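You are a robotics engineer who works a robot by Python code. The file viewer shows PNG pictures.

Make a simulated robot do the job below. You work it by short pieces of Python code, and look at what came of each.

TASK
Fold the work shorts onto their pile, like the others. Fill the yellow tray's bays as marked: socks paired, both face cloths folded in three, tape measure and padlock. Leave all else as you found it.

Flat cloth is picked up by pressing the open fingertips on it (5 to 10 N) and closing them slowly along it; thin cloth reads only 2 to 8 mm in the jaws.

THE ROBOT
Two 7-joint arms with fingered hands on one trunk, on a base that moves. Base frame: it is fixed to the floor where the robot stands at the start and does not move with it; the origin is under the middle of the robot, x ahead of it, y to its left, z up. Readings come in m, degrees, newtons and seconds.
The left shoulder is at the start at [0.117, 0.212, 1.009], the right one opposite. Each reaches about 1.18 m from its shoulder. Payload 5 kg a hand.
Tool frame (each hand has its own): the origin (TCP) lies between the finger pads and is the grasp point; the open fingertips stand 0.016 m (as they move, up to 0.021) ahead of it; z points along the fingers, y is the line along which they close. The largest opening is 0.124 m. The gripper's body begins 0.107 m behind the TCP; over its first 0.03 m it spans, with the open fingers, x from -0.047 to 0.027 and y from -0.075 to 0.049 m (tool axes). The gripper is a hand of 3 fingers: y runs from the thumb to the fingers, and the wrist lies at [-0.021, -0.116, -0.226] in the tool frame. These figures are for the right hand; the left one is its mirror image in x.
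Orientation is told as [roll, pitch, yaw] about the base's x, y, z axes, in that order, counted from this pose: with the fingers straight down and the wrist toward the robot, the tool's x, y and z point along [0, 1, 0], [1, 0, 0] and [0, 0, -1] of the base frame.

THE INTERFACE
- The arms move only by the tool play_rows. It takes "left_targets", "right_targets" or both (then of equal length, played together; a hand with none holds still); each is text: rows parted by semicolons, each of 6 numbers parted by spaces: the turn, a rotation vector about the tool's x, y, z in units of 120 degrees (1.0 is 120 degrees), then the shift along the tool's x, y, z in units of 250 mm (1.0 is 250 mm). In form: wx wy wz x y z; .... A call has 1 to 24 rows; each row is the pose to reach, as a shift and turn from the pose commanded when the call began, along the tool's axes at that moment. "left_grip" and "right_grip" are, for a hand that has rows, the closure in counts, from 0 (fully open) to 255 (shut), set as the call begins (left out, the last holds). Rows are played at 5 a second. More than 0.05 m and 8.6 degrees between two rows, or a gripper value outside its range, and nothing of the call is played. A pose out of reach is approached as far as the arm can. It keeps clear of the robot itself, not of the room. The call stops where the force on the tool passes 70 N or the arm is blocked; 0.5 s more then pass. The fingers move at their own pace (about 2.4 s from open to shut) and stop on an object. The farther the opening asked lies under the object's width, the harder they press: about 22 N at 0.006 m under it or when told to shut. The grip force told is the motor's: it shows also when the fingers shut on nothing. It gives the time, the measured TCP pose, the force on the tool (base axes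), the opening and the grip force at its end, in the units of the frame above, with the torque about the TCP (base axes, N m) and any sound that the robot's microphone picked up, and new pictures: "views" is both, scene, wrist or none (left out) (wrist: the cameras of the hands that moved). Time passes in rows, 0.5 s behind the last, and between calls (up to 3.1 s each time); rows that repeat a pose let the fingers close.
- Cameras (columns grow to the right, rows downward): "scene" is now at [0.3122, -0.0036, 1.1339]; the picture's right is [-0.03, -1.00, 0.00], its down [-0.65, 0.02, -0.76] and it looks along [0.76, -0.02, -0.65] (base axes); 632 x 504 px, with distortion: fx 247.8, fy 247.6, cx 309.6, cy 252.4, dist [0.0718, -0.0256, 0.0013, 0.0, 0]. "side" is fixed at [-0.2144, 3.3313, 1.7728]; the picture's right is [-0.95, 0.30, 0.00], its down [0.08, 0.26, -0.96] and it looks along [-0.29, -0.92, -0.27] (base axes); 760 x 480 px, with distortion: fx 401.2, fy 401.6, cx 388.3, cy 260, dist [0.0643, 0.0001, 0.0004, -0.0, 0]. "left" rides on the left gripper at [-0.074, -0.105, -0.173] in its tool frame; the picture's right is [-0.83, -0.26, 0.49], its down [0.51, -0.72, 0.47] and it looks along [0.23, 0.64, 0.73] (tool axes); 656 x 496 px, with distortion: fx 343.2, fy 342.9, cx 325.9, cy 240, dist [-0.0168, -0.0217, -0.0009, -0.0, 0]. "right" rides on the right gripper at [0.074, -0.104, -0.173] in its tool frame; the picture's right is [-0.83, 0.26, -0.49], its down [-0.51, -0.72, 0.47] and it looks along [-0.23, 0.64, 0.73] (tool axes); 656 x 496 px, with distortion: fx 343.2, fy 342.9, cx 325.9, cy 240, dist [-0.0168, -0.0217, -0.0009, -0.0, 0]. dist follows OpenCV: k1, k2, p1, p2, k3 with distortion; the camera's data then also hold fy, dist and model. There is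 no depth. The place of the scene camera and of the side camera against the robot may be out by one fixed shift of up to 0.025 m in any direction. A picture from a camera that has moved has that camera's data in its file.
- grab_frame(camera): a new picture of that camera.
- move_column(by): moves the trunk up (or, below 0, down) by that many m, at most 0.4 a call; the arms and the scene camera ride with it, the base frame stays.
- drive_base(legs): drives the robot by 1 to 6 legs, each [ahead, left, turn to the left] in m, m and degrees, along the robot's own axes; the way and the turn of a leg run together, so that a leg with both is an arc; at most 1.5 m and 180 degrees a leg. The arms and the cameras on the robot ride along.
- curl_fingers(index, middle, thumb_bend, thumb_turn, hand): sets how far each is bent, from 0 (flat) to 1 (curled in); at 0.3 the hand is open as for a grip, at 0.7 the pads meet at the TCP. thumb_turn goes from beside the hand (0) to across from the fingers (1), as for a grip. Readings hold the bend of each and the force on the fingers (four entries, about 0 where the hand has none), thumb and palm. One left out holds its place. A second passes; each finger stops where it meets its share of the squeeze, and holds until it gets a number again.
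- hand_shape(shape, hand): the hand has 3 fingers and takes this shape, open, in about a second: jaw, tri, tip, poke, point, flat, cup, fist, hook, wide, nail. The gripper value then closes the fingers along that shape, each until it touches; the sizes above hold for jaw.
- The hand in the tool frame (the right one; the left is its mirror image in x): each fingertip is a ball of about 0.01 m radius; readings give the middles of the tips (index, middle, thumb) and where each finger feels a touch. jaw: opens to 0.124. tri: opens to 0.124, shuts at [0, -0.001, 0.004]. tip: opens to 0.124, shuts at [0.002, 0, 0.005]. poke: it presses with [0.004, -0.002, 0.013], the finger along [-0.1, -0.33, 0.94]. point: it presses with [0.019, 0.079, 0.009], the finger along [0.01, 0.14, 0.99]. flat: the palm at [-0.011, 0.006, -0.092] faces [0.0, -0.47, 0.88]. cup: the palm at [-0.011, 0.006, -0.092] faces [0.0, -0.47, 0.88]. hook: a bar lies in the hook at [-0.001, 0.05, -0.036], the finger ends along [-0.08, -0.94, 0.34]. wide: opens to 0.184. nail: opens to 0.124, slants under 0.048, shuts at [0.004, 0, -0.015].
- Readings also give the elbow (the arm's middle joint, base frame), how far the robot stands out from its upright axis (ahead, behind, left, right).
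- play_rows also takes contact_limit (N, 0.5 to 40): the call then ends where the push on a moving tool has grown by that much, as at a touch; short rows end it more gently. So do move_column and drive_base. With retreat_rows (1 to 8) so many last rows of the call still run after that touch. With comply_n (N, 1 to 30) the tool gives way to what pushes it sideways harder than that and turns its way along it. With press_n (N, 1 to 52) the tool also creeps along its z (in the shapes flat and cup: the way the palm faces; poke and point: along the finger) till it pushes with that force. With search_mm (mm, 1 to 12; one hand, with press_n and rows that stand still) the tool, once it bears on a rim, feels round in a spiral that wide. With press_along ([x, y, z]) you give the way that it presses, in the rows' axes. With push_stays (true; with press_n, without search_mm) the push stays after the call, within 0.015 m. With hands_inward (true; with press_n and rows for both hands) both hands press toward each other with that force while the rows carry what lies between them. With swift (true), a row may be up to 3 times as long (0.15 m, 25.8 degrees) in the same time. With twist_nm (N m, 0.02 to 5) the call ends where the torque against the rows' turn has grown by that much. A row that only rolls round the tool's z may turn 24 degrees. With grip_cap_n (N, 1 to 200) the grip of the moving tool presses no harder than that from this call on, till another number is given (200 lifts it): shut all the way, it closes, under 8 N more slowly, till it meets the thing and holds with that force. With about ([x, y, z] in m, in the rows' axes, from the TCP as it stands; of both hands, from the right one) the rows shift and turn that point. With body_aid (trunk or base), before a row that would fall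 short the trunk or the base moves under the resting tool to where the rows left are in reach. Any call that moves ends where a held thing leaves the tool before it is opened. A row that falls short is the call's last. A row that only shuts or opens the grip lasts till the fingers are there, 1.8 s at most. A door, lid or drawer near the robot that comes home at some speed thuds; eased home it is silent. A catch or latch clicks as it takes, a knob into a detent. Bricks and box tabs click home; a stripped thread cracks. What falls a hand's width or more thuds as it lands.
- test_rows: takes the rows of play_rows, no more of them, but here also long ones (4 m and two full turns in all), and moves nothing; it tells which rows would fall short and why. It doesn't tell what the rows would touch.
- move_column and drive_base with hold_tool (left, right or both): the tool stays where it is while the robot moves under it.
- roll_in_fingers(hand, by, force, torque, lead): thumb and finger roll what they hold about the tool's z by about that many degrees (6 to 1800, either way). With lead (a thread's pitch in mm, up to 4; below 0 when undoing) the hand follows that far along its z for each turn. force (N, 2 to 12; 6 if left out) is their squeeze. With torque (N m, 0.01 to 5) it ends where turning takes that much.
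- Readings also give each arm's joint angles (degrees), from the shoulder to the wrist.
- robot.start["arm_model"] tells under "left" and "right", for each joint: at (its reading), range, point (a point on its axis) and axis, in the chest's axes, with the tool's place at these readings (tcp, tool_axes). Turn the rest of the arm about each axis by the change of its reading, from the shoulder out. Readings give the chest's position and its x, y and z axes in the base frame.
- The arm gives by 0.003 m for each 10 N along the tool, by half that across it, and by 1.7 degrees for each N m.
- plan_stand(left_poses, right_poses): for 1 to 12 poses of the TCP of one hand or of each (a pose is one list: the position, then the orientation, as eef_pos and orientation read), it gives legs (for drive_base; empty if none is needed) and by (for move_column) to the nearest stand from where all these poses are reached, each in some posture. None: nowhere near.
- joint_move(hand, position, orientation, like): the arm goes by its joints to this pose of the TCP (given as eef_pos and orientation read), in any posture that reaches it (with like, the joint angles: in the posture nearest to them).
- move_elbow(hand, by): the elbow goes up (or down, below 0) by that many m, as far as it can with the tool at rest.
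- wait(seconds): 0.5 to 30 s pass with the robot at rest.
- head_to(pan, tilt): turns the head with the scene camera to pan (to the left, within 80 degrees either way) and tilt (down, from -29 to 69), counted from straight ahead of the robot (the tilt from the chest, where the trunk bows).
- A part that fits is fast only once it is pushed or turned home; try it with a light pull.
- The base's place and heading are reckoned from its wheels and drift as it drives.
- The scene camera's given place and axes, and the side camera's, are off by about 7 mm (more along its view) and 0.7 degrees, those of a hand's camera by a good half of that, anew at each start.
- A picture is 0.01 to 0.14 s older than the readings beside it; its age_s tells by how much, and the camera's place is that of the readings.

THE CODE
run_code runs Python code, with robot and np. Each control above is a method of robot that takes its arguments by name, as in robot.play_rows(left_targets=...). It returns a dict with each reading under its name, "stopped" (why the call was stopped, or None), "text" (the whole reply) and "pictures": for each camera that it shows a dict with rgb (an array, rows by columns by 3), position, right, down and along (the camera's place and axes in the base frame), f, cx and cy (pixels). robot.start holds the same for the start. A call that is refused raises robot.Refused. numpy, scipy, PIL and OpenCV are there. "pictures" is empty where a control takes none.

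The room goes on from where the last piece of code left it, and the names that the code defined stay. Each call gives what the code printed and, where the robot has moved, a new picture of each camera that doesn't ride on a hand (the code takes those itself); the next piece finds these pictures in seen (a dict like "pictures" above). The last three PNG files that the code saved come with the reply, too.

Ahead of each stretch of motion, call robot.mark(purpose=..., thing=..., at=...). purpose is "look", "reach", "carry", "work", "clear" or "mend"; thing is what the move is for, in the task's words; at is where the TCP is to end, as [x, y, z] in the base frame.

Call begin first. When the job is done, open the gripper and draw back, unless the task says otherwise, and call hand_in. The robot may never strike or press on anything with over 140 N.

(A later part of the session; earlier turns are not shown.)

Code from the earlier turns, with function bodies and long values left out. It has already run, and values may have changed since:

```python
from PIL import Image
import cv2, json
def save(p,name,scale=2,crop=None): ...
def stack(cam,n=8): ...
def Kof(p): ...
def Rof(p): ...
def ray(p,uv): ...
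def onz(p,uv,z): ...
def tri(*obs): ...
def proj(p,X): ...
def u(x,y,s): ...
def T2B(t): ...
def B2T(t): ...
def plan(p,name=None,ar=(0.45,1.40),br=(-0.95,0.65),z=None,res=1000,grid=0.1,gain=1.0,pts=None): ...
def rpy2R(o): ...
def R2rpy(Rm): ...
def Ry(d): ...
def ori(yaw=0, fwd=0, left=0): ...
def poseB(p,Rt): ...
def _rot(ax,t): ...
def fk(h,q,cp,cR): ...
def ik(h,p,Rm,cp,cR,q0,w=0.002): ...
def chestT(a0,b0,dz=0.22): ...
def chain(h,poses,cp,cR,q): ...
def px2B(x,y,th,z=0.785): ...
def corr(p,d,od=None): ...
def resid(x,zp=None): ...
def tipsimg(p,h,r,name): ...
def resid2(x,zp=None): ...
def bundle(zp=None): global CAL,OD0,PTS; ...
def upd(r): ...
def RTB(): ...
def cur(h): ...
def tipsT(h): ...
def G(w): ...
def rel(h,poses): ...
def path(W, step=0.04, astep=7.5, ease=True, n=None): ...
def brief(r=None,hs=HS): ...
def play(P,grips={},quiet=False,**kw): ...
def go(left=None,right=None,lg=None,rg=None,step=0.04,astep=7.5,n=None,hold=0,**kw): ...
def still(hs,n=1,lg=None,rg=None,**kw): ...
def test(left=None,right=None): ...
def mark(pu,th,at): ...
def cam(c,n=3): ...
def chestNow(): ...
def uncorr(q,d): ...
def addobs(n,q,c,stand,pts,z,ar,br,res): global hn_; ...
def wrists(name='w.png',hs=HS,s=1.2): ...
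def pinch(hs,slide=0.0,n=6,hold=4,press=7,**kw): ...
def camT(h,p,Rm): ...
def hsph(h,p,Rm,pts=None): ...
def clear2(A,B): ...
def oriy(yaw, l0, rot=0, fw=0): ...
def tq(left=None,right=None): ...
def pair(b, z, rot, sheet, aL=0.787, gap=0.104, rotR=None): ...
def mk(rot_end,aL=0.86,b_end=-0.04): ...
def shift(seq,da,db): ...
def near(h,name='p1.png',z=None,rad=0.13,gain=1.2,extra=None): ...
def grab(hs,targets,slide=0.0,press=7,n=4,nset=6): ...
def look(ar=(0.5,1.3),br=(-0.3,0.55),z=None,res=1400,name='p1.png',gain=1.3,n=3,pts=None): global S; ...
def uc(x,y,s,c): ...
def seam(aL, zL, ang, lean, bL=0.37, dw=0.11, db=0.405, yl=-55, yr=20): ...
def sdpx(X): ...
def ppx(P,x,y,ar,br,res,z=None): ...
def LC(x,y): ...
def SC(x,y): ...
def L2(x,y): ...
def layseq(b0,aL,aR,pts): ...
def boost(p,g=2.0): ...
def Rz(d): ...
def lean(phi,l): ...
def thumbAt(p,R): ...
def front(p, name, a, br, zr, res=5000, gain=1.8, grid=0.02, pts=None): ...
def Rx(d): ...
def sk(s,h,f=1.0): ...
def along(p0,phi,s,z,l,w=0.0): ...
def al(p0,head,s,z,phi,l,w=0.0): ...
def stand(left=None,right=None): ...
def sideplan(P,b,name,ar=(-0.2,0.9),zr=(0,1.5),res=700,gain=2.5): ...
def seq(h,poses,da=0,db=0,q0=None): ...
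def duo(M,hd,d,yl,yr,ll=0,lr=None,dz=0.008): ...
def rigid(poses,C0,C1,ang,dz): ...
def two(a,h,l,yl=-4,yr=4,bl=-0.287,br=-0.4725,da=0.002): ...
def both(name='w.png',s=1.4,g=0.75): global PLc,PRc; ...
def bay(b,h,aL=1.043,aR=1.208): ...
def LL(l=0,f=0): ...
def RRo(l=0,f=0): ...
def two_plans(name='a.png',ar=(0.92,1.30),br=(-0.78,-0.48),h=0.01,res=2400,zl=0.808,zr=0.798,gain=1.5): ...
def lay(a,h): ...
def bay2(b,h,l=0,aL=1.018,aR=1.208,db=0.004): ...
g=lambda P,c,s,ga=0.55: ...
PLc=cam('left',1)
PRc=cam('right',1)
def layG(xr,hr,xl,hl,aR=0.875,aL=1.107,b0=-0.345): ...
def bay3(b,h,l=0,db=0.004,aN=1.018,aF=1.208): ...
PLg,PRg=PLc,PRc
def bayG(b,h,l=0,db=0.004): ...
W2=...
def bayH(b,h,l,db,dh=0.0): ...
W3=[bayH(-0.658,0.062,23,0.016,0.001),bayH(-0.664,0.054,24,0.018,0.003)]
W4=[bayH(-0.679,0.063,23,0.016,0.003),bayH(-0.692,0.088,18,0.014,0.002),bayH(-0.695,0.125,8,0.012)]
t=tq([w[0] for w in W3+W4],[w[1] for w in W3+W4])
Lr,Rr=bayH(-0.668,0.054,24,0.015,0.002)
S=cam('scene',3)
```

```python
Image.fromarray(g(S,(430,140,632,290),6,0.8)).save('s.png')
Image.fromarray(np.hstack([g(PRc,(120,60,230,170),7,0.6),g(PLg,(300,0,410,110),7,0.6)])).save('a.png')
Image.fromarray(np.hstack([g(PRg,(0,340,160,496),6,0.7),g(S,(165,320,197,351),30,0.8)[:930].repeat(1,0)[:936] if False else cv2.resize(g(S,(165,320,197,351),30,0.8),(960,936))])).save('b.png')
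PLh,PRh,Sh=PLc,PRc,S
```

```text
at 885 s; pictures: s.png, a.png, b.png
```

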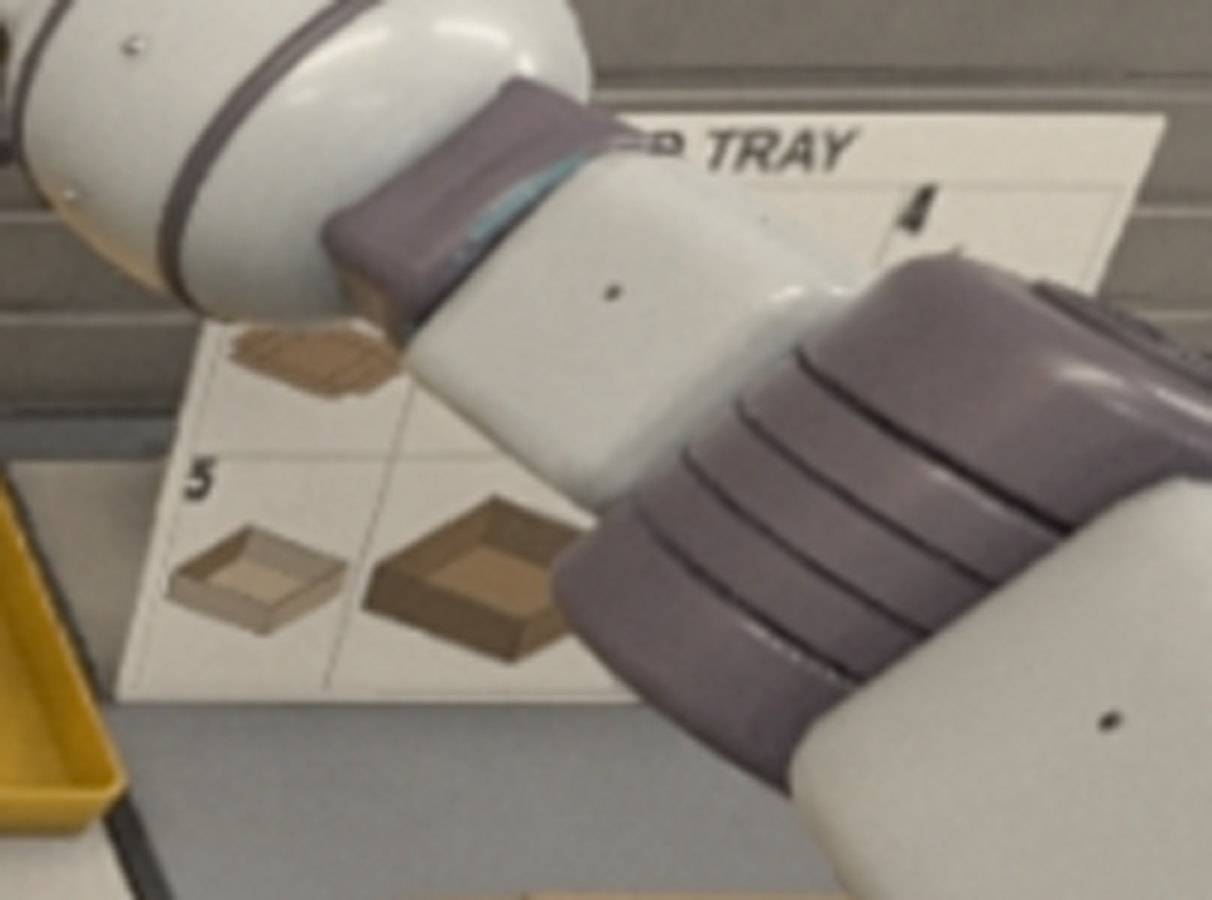

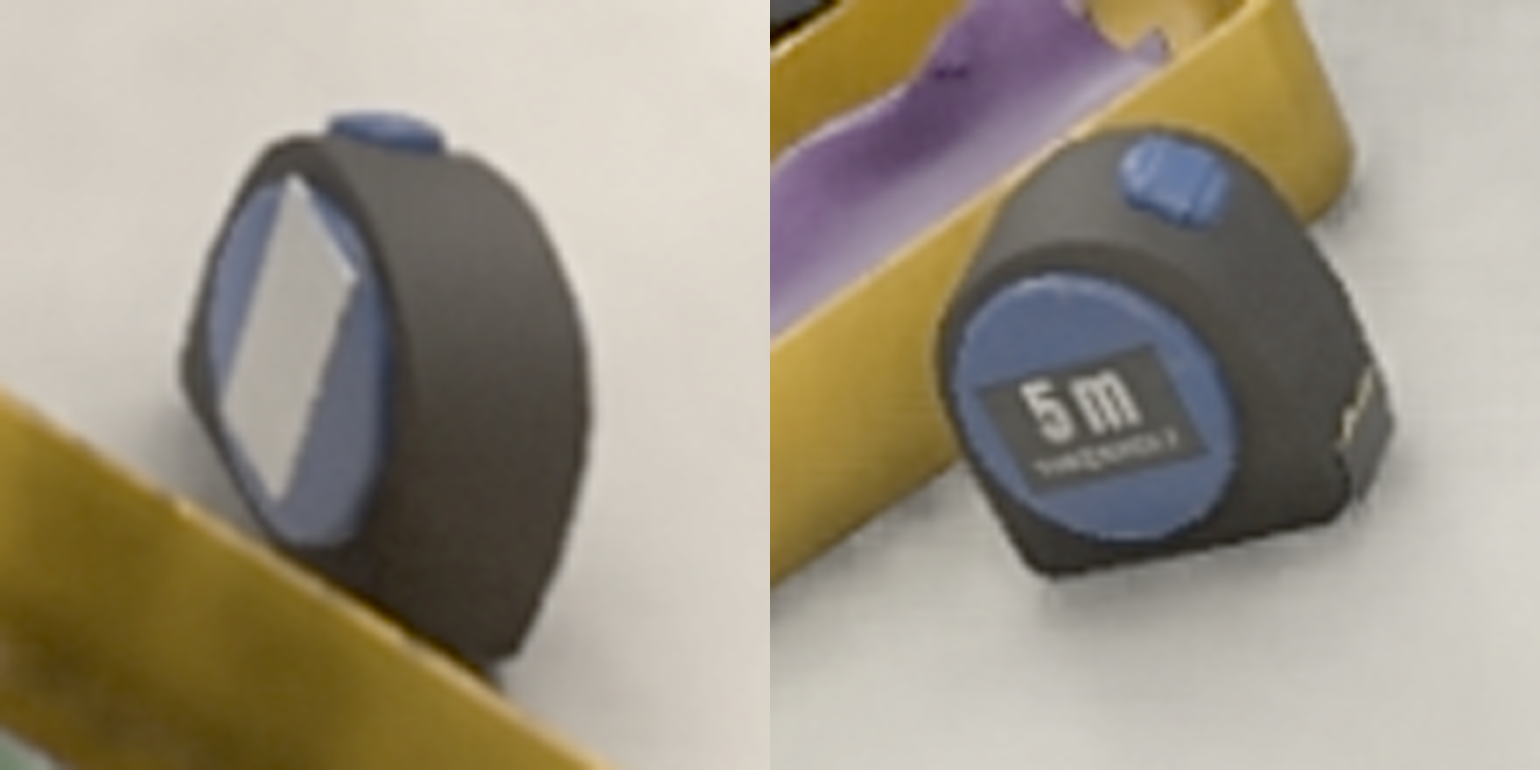

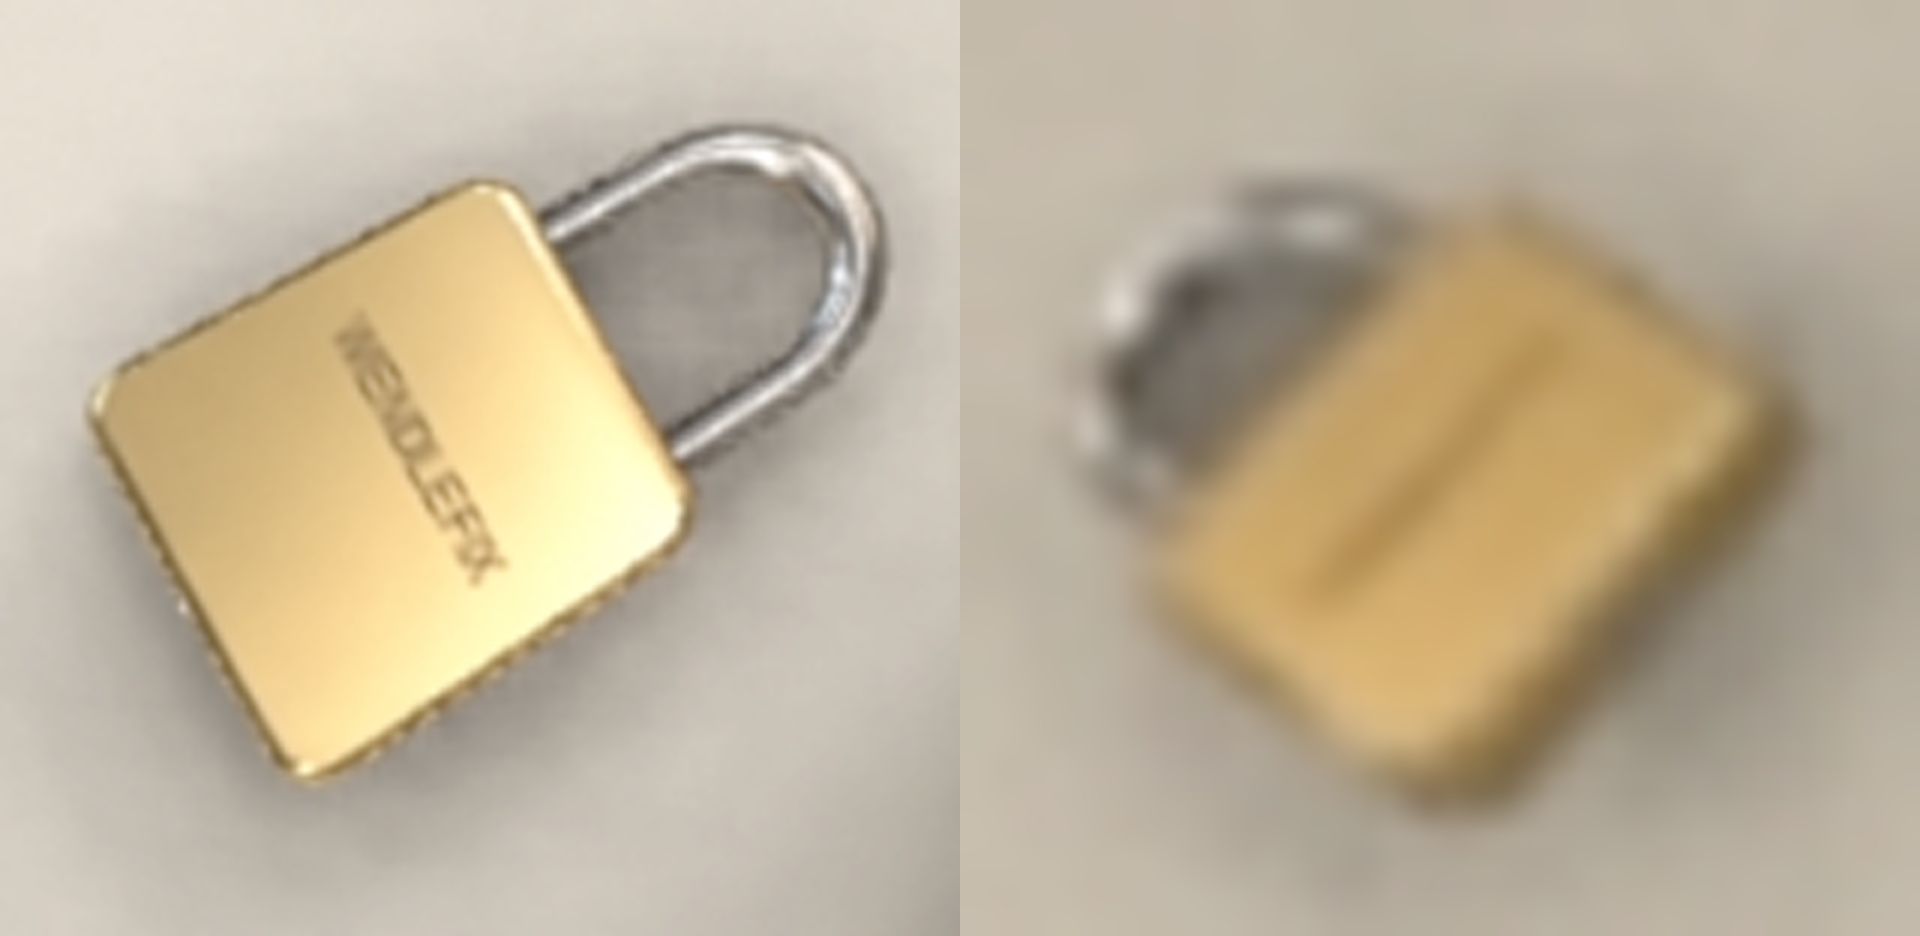

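```python
pl=lambda x,y: np.array([(x-770)/7+300,y/7]); pr=lambda x,y: np.array([x/7+120,y/7+60])
print('tape left-face base (left-told):',B2T(onz(PLg,pl(1040,577),0.808)).round(4),B2T(onz(PLg,pl(1340,520),0.808)).round(4),'hook',B2T(onz(PLg,pl(1360,500),0.808)).round(4),B2T(onz(PLg,pl(1393,425),0.808)).round(4))
print('tape (right-told) far-left base',B2T(onz(PRh,pr(515,657),0.798)).round(4),'near right',B2T(onz(PRh,pr(182,375),0.803)).round(4))
X,e=tri((PLg,pl(1175,180)),(PRh,pr(385,130))); print('button',B2T(X).round(4),e)
for z in (0.812,0.815):
    print('padlock top (right-told)',z,[B2T(onz(PRg,np.array([x/6,y/6+340]),z)).round(4)[:2] for x,y in [(80,400),(500,170),(705,510),(300,790)]])
X,e=tri((PLh,np.array([385,210])/1.4),(Sh,np.array([118,702])/6+[430,140])); print('sign bottom left',B2T(X).round(3),e)
X2,e=tri((PLh,np.array([255,170])/1.4),(Sh,np.array([200,480])/6+[430,140])); print('sign 5',B2T(X2).round(3),e)
X3,e=tri((PLh,np.array([172,122])/1.4),(Sh,np.array([320,355])/6+[430,140])); print('sign pic1',B2T(X3).round(3),e)
for z in (0.98,1.0,1.02,1.05): print(z,B2T(onz(Sh,np.array([473,159]),z)).round(3))
```

```text
tape left-face base (left-told): [ 1.0516 -0.4646  0.808 ] [ 0.9997 -0.4251  0.808 ] hook [ 0.9951 -0.4271  0.808 ] [ 0.9835 -0.4422  0.808 ]
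tape (right-told) far-left base [ 1.0445 -0.487   0.798 ] near right [ 0.9758 -0.4765  0.803 ]
button [ 0.9952 -0.4665  0.8575] [0.0035, 0.0035]
padlock top (right-told) 0.812 [array([ 0.7531, -0.1886]), array([ 0.7702, -0.1589]), array([ 0.802 , -0.1768]), array([ 0.7853, -0.2071])]
padlock top (right-told) 0.815 [array([ 0.7537, -0.1886]), array([ 0.7706, -0.1593]), array([ 0.802, -0.177]), array([ 0.7855, -0.2069])]
sign bottom left [ 1.049 -0.984  0.796] [0.0036, 0.0036]
sign 5 [ 1.111 -0.997  0.907] [0.0022, 0.0022]
sign pic1 [ 1.145 -1.041  0.962] [0.0019, 0.0019]
0.98 [ 1.331 -1.072  0.98 ]
1.0 [ 1.299 -1.049  1.   ]
1.02 [ 1.266 -1.026  1.02 ]
1.05 [ 1.218 -0.992  1.05 ]
at 885 s; pictures: none, as the robot has not moved
```

```python
Rt=[([1.18,-0.66,1.0],ori(85)),([1.012,-0.47,0.96],ori(55)),([1.012,-0.47,0.84],ori(55)),([1.012,-0.47,0.97],ori(55)),([1.2,-0.765,0.97],ori(78)),([1.2,-0.765,0.843],ori(78)),([1.2,-0.765,0.97],ori(78)),
    ([1.0,-0.47,1.0],ori(25)),([0.778,-0.183,0.9],ori(-29)),([0.778,-0.183,0.812],ori(-29)),([0.80,-0.2,0.95],ori(-29)),([1.05,-0.6,1.0],ori(-50)),([1.2,-0.865,0.96],ori(-72)),([1.2,-0.865,0.815],ori(-72))]
Lp=[([1.0,-0.62,1.0],ori(-88)),([0.93,-0.2,1.05],ori(-60))]+[([0.85,0.14,1.05],ori(-30))]*(len(Rt)-2)
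print(seq('right',Rt)); print(seq('left',Lp[:3]))
try: print(tq(Lp[:8],Rt[:8]))
except Exception as e: print(e)
print(robot.start['arm_model']['right']['range'])
```

```text
[ 1.18 -0.66  1.  ] e=0mm 0deg q=[ 89  34 -73  65 107 -71 -62] elb=[ 0.79 -0.96  1.23]
[ 1.01 -0.47  0.96] e=0mm 0deg q=[ 82  36 -79 106  62 -56  15] elb=[ 0.76 -0.97  1.18]
[ 1.01 -0.47  0.84] e=0mm 0deg q=[ 75  34 -83  99  56 -48  13] elb=[ 0.75 -0.96  1.13]
[ 1.01 -0.47  0.97] e=0mm 0deg q=[ 83  36 -79 106  63 -57  15] elb=[ 0.76 -0.97  1.19]
[ 1.2  -0.76  0.97] e=0mm 0deg q=[ 84  37 -65  58 103 -73 -66] elb=[ 0.76 -0.98  1.21]
[ 1.2  -0.76  0.84] e=0mm 0deg q=[ 78  32 -66  48 103 -68 -76] elb=[ 0.77 -0.94  1.15]
[ 1.2  -0.76  0.97] e=0mm 0deg q=[ 84  37 -65  58 103 -73 -66] elb=[ 0.76 -0.98  1.21]
[ 1.   -0.47  1.  ] e=0mm 0deg q=[ 75  32 -68 114  40 -79  48] elb=[ 0.75 -0.94  1.13]
[ 0.78 -0.18  0.9 ] e=0mm 0deg q=[  86  -15 -102   95   46 -114  138] elb=[ 0.81 -0.56  1.17]
[ 0.78 -0.18  0.81] e=0mm 0deg q=[  81  -16 -109   89   42 -107  139] elb=[ 0.79 -0.56  1.14]
[ 0.8  -0.2   0.95] e=0mm 0deg q=[  92  -13 -100   99   52 -114  138] elb=[ 0.83 -0.58  1.22]
[ 1.05 -0.6   1.  ] e=0mm 0deg q=[ 100   31  -97  105   52 -103  124] elb=[ 0.81 -0.94  1.29]
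[ 1.2  -0.86  0.96] e=0mm 0deg q=[ 99  39 -97  75  53 -91 112] elb=[ 0.78 -0.99  1.28]
[ 1.2  -0.86  0.82] e=0mm 0deg q=[ 89  33 -99  65  49 -81 116] elb=[ 0.78 -0.95  1.21]
[ 1.   -0.62  1.  ] e=0mm 0deg q=[ 96  28 -90  95  96 -52 -25] elb=[ 0.82 -0.11  1.26]
[ 0.93 -0.2   1.05] e=0mm 0deg q=[ 97  77 -88 116 101 -51 -27] elb=[0.53 0.16 1.32]
[0.85 0.14 1.05] e=0mm 0deg q=[ 97 102 -90 102 113 -50 -40] elb=[0.32 0.18 1.35]
every row is in reach
[[-66.0, 170.0], [-23.0, 147.0], [-147.0, 147.0], [2.0, 144.0], [-164.0, 164.0], [-115.0, 115.0], [-172.0, 172.0]]
at 885 s; pictures: scene, side
```

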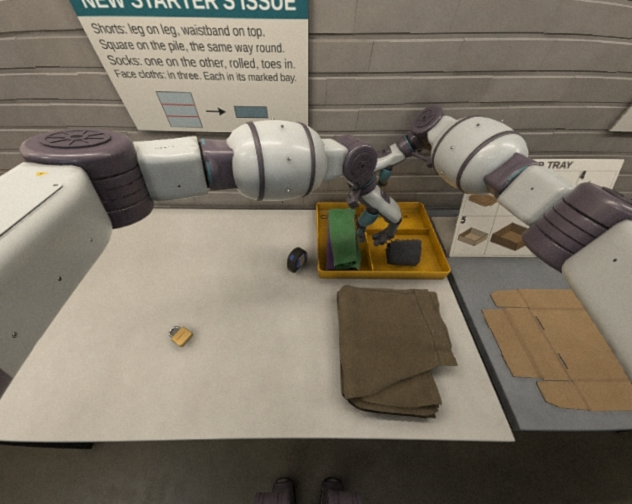

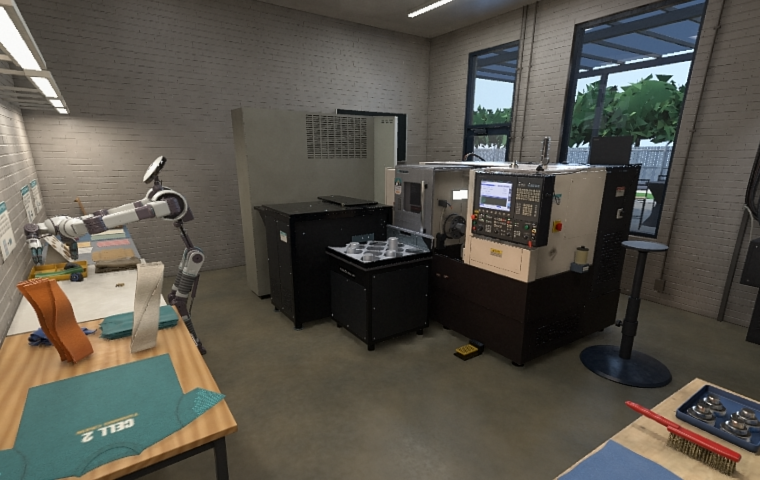

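```python
Rt2=Rt[4:]
print('R:',tq(Lp[:len(Rt2)],Rt2))
Lq=[([1.0,-0.62,1.0],ori(-88)),([0.82,-0.25,0.95],ori(-45)),([0.78,-0.173,0.89],ori(-29)),([0.78,-0.173,0.822],ori(-29)),([0.80,-0.19,0.9],ori(-29)),([1.05,-0.55,1.0],ori(-55)),([1.2,-0.855,0.96],ori(-65)),([1.2,-0.855,0.825],ori(-65))]
Rq=[([1.15,-0.72,1.05],ori(80)),([0.95,-1.0,1.15],ori(45))]+[([0.85,-1.12,1.15],ori(30))]*6
print('L:',tq(Lq,Rq))
print(seq('left',Lq)); print(seq('left',Lq[-3:],db=-0.2))
```

```text
R: every row is in reach
L: left: row 8 (row 8: joint 2 at its end; short by 0.086 m and 0.0 degrees; the last pose is in reach with the trunk moved by -0.25 m
[ 1.   -0.62  1.  ] e=0mm 0deg q=[ 96  28 -90  95  96 -52 -25] elb=[ 0.82 -0.11  1.26]
[ 0.82 -0.25  0.95] e=0mm 0deg q=[ 86  82 -94 134  61 -39  15] elb=[0.48 0.17 1.3 ]
[ 0.78 -0.17  0.89] e=0mm 0deg q=[  79   90 -100  134   39  -32   38] elb=[0.41 0.18 1.32]
[ 0.78 -0.17  0.82] e=0mm 0deg q=[  74   85 -103  129   25  -28   49] elb=[0.45 0.18 1.29]
[ 0.8  -0.19  0.9 ] e=0mm 0deg q=[ 80  88 -98 134  40 -35  39] elb=[0.44 0.18 1.31]
[ 1.05 -0.55  1.  ] e=0mm 0deg q=[ 97  35 -92 101  72 -49  16] elb=[ 0.8  -0.05  1.27]
[ 1.2  -0.86  0.96] e=0mm 0deg q=[ 93 -17 -81  25  91 -50 -30] elb=[ 0.82 -0.47  1.24]
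[ 1.2  -0.86  0.82] e=16mm 2deg q=[ 85 -22 -90  12 103 -41 -43] elb=[ 0.79 -0.51  1.19]
[ 1.05 -0.55  1.  ] e=0mm 0deg q=[ 97  54 -92 103  87 -46  -7] elb=[ 0.69 -0.13  1.29]
[ 1.2  -0.86  0.96] e=0mm 0deg q=[ 94  11 -88  59  94 -48 -22] elb=[ 0.85 -0.44  1.24]
[ 1.2  -0.86  0.82] e=0mm 0deg q=[ 85   7 -88  48  95 -42 -33] elb=[ 0.84 -0.48  1.17]
at 885 s; pictures: scene, side
```

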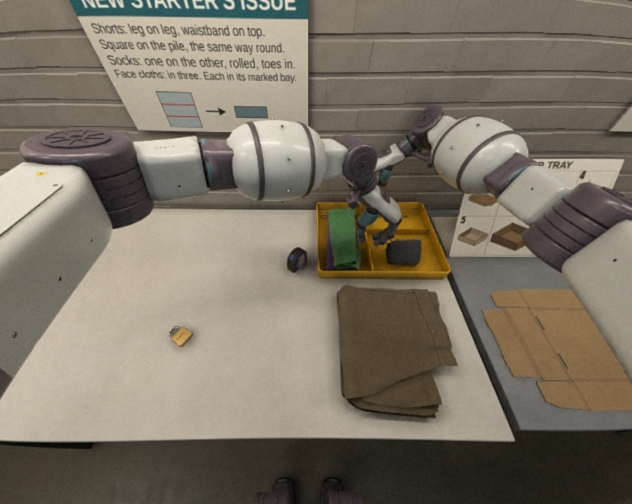

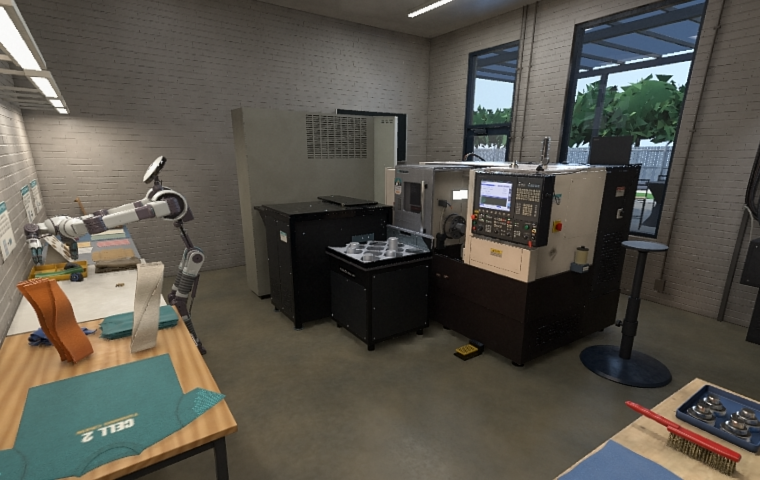

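```python
Lw=[([1.0,-0.63,0.99],ori(-88)),([0.94,-0.25,1.05],ori(-65)),([0.87,0.13,1.05],ori(-40))]
Rw=[([1.195,-0.685,0.97],ori(88)),([1.11,-0.57,0.985],ori(72)),([1.012,-0.472,0.92],ori(55))]
t=tq(Lw,Rw); print(t)
if 'short' not in t:
    mark('reach','tape measure',[1.012,-0.472,0.84])
    go(left=Lw,right=Rw,rg=G(0.075),step=0.04)
    P=near('right','p1.png',z=0.798,rad=0.12,gain=1.1)
    S=cam('scene',3); Image.fromarray(g(S,(260,170,430,300),6,0.8)).save('s.png')
```

```text
every row is in reach
L [0.8698 0.1299 1.0508] z [-0.   -0.01 -1.  ] y [ 0.77 -0.64  0.  ] w 0.0231 gf 0.1 F [-0.2  0.2 -0.5] ff [0.0, 0.1, 0.0, 0.0, 0.0, 0.0] q [ 97  98 -90  97 119 -55 -51] elb [0.36 0.18 1.34]
R [ 1.0126 -0.4717  0.9203] z [-0.  0. -1.] y [0.57 0.82 0.  ] w 0.0728 gf 0.2 F [-0.2 -0.3  0.5] ff [0.0, 0.1, 0.1, 0.0, 0.0, 0.0] q [ 85  36 -86 104  61 -49  17] elb [ 0.77 -0.97  1.19]
  > left joints allow a turn about the tool's z of: [140.0, -190.0]
  > right joints allow a turn about the tool's z of: [150.0, -180.0]
at 890 s; pictures: scene, side, p1.png, s.png
```

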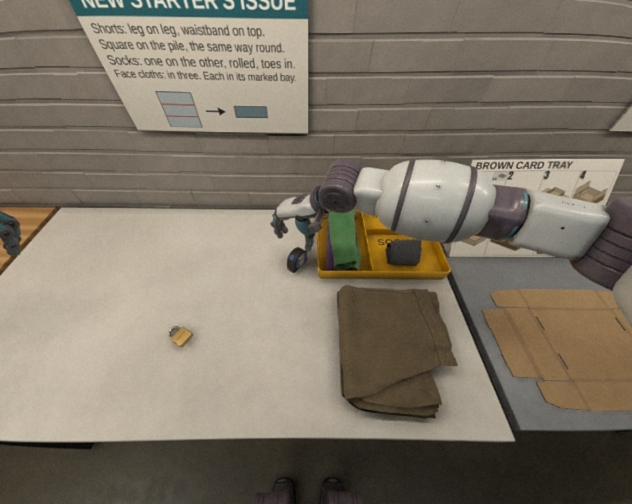

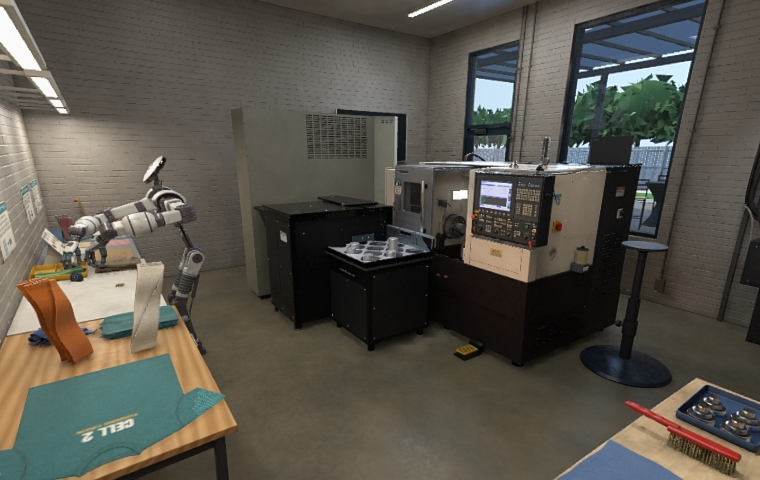

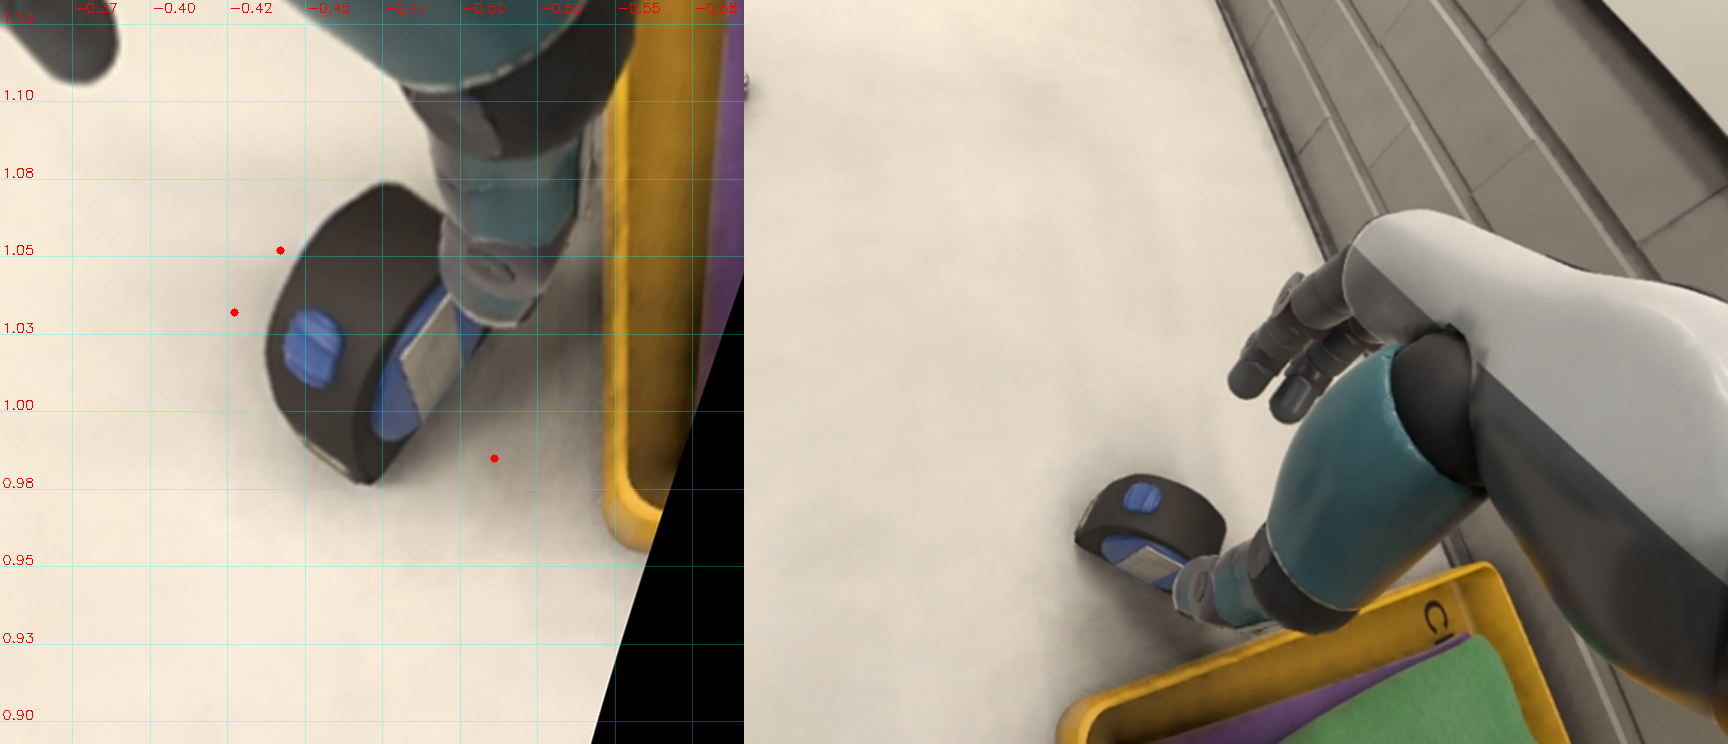

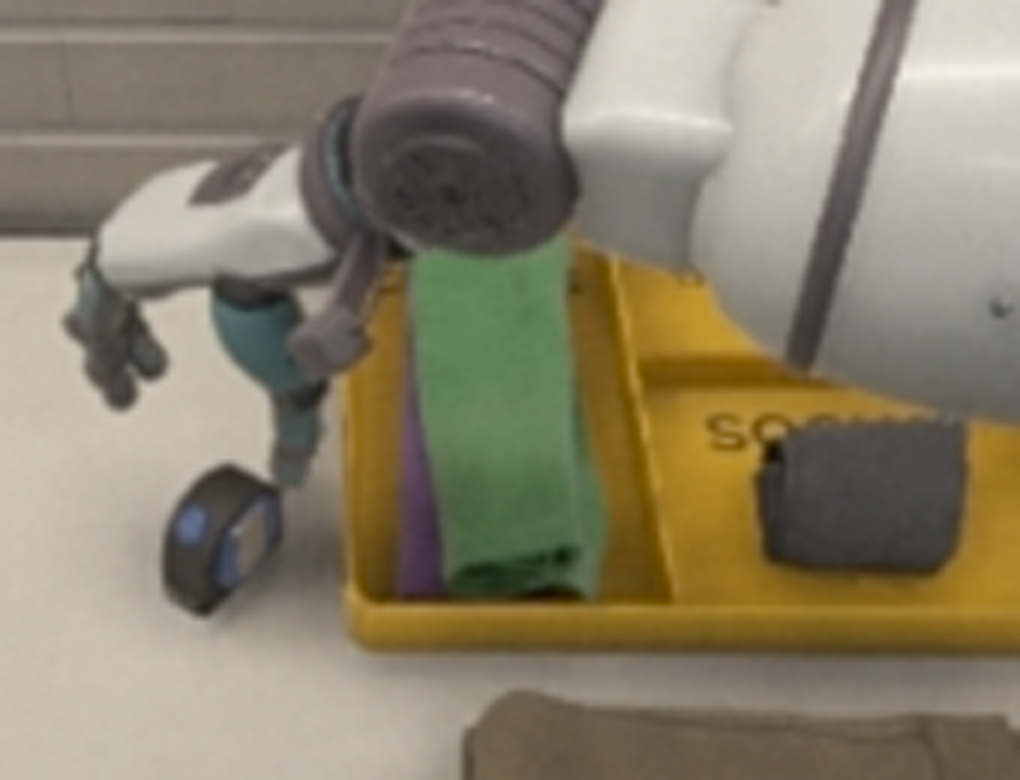

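```python
X,e=tri((PRh,pr(385,130)),(P,np.array([1142-744,496])/1.5)); print('button',B2T(X).round(4),e)
TT=np.array([1.0115,-0.4755,0.838]); RT_=ori(52.5)
r=go(right=[(TT+[0,0,0.04],RT_),(TT,RT_)],step=0.02)
r=still(['right'],6,rg=255)
P=cam('right',3); save(P,'w.png',1.5)
```

```text
button [ 0.9928 -0.4658  0.8591] [0.0012, 0.0012]
R [ 1.0113 -0.4756  0.8384] z [ 0.  0. -1.] y [0.61 0.79 0.  ] w 0.0728 gf 0.0 F [-0.2 -0.4  0.2] ff [0.0, 0.1, 0.0, 0.0, 0.1, 0.0] q [ 79  35 -88 100  54 -45  20] elb [ 0.75 -0.96  1.15]
  > right joints allow a turn about the tool's z of: [150.0, -180.0]
R [ 1.0114 -0.4757  0.838 ] z [ 0.  0. -1.] y [0.61 0.79 0.  ] w 0.0245 gf 22.1 F [-0.3 -0.6 -0.1] ff [13.6, 6.8, 0.1, 0.0, 20.6, 0.1] q [ 79  35 -88 100  54 -45  20] elb [ 0.75 -0.96  1.15]
  > left_mean force: [-0.34, 0.06, -0.58]
  > right_mean force: [-0.1, -0.49, 0.11]
  > right_touch: [[0.0078, 0.0136, 0.0051], [-0.0149, 0.0134, 0.0054], [-0.0002, -0.0183, 0.004]]
  > right joints allow a turn about the tool's z of: [150.0, -180.0]
at 895 s; pictures: scene, side, w.png
```

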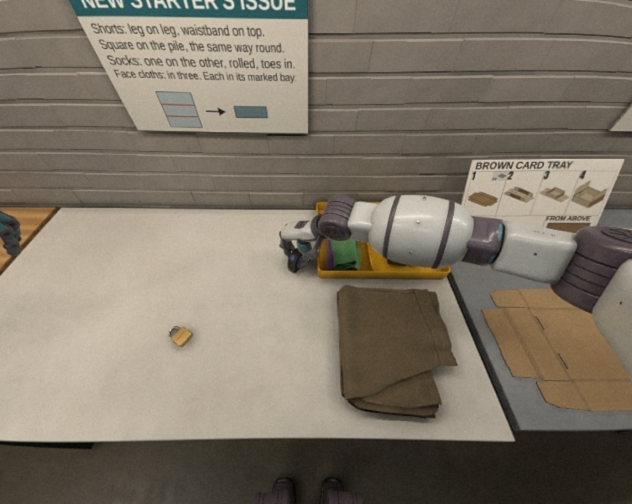

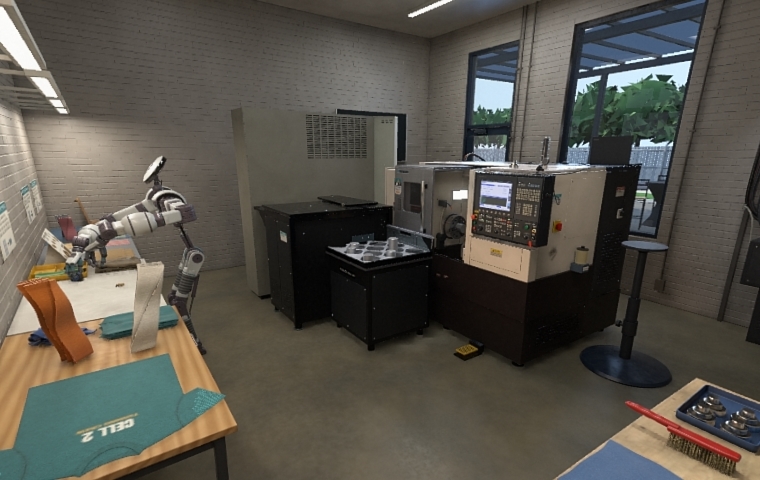

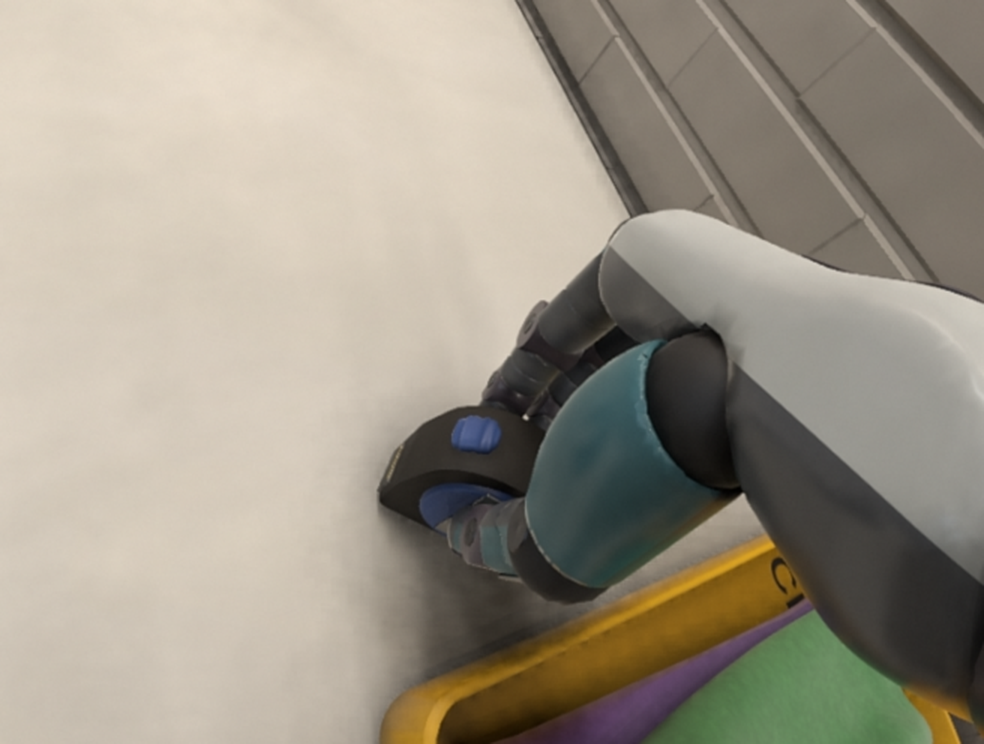

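```python
TB=np.array([1.199,-0.768,0.841]); RB=ori(82)
Rw=[(TT+[0,0,0.05],RT_),([1.04,-0.52,0.94],ori(57)),([1.17,-0.73,0.945],ori(78)),(TB+[0,0,0.06],RB),(TB+[0,0,0.018],RB)]
t=tq(None,Rw); print(t)
if 'short' not in t:
    mark('carry','tape measure',TB)
    r=go(right=Rw,step=0.03)
    P=near('right','p1.png',z=0.803,rad=0.12,gain=1.2)
    S=cam('scene',3); Image.fromarray(g(S,(300,130,520,300),5,0.8)).save('s.png')
```

```text
every row is in reach
R [ 1.1994 -0.7677  0.8599] z [-0.01 -0.   -1.  ] y [ 0.14  0.99 -0.01] w 0.0241 gf 22.4 F [-0.3 -0.1 -2.2] ff [13.3, 7.0, 0.1, 0.0, 20.2, 0.0] q [ 83  32 -75  47 111 -69 -80] elb [ 0.78 -0.95  1.18]
  > right_touch: [[0.0073, 0.0142, 0.0052], [-0.0155, 0.0147, 0.0053], [0.0003, -0.0175, 0.0045]]
  > right joints allow a turn about the tool's z of: [220.0, -20.0]
at 899 s; pictures: scene, side, p1.png, s.png
```

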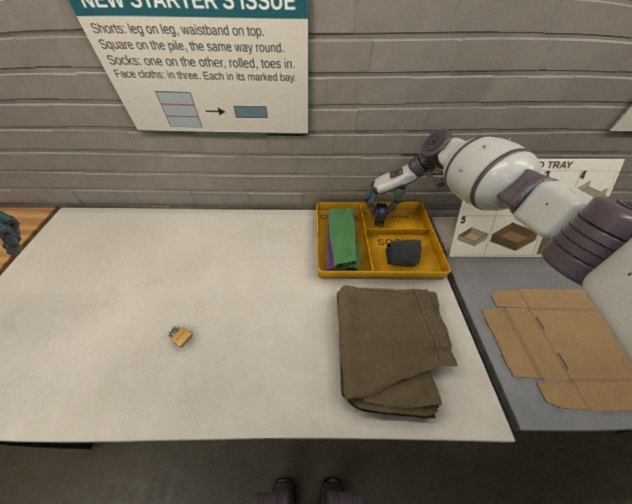

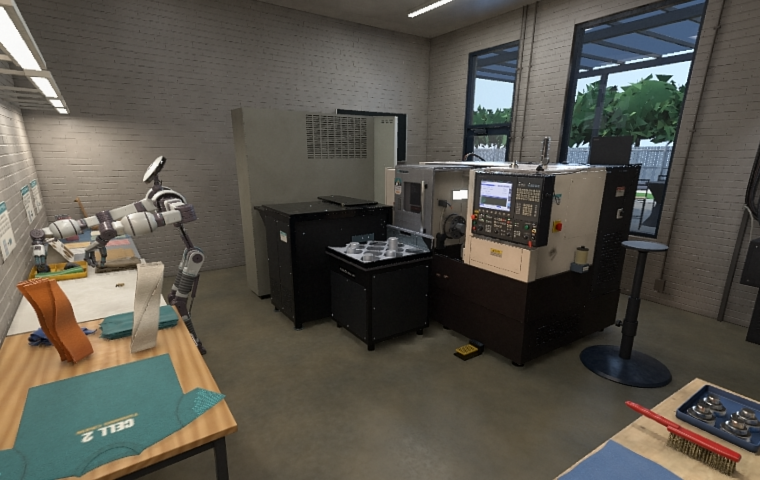

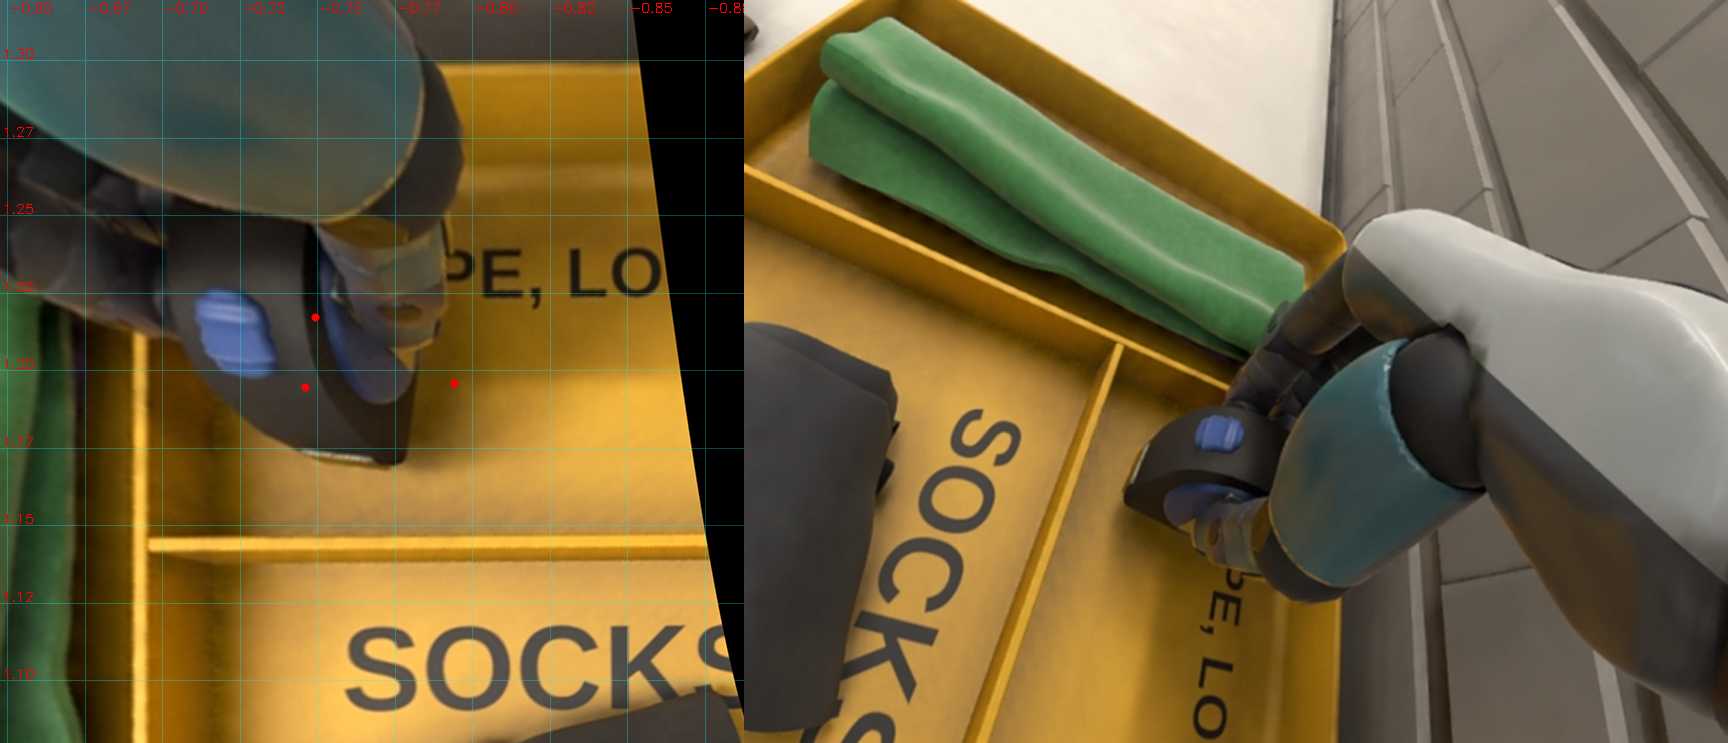

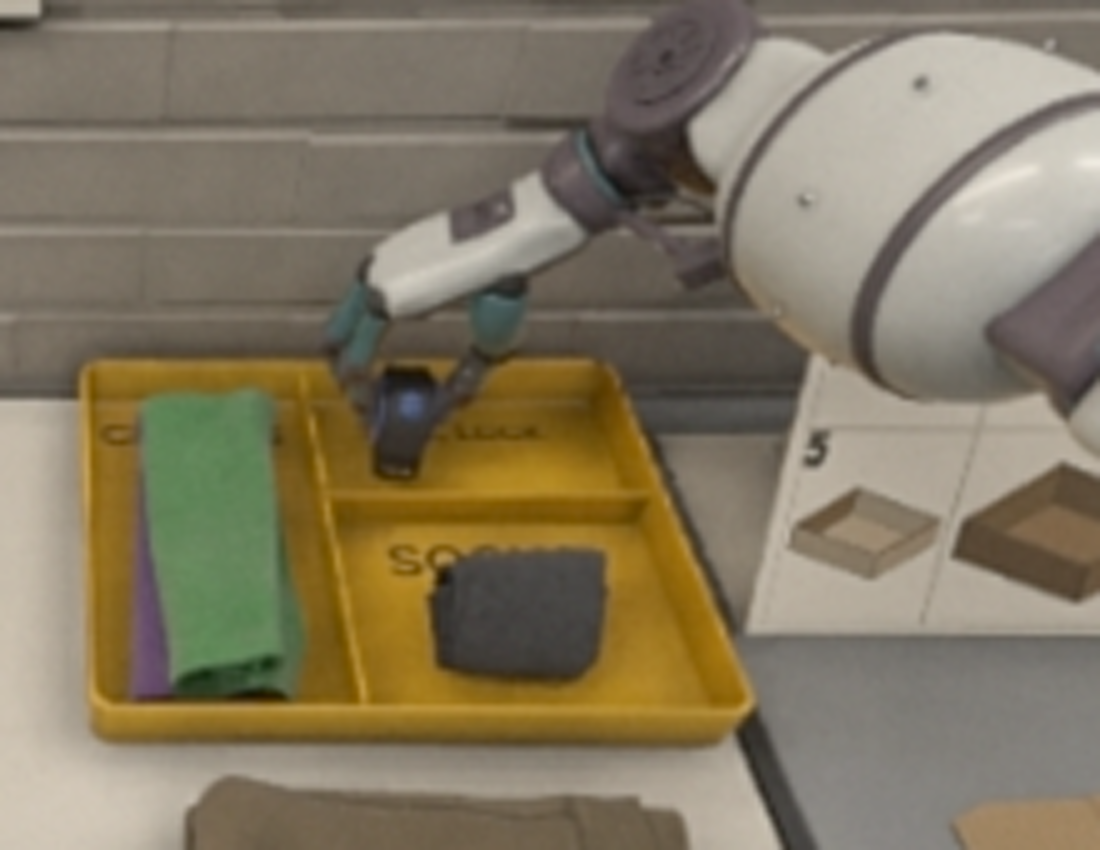

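```python
r=go(right=[(TB+[0,0,-0.005],RB)],step=0.005,contact_limit=3.5)
```

```text
STOPPED: stopped in row 6 (right hand): the force on the tool changed by as much as was asked; the commanded pose now lies on the row's line, as far along as the tool got
R [ 1.1991 -0.7676  0.8427] z [ 0.    0.01 -1.  ] y [0.14 0.99 0.01] w 0.0241 gf 22.3 F [-0.   0.3 -1.4] ff [14.1, 6.7, 0.1, 0.0, 20.6, 0.0] q [ 82  32 -74  45 111 -68 -82] elb [ 0.78 -0.94  1.17]
  > right_touch: [[0.0083, 0.0148, 0.0049], [-0.0147, 0.014, 0.0049], [0.0002, -0.0185, 0.0045]]
  > right joints allow a turn about the tool's z of: [210.0, -20.0]
at 900 s; pictures: scene, side
```

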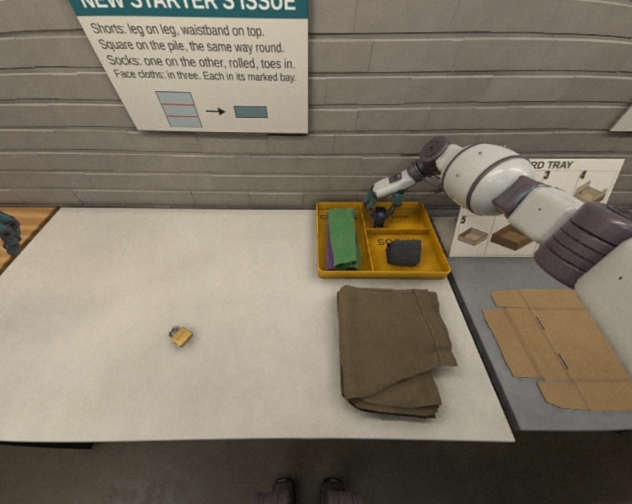

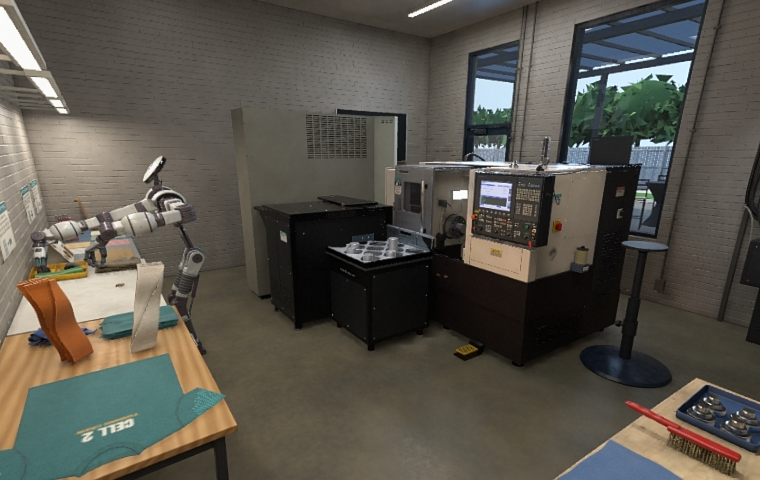

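```python
p0,_=cur('right')
PK=np.array([0.7777,-0.183,0.812]); RK=ori(-29.5)
Rw=[(p0+[0,0,0.045],RB),(p0+[-0.01,0.01,0.10],ori(79)),([1.0,-0.47,0.99],ori(25)),([0.81,-0.22,0.91],ori(-24)),(PK+[0,0,0.045],RK)]
t=tq(None,Rw); print(t)
if 'short' not in t:
    mark('clear','tape measure',p0+[0,0,0.1])
    still(['right'],3,rg=G(0.05),quiet=True)
    mark('reach','padlock',PK)
    r=go(right=Rw,rg=G(0.056),step=0.035)
    P=near('right','p1.png',z=0.811,rad=0.08,gain=1.0)
    S=cam('scene',3); Image.fromarray(g(S,(300,170,470,300),6,0.8)).save('s.png')
```

```text
every row is in reach
R [ 0.777  -0.1834  0.857 ] z [ 0.  0. -1.] y [ 0.87 -0.49  0.  ] w 0.0541 gf 0.0 F [-0.3 -0.9 -0.4] ff [0.0, 0.0, 0.0, 0.1, 0.0, 0.0] q [  78  -14 -101   92   37 -115  134] elb [ 0.78 -0.57  1.12]
  > right joints allow a turn about the tool's z of: [40.0, -130.0]
at 909 s; pictures: scene, side, p1.png, s.png
```

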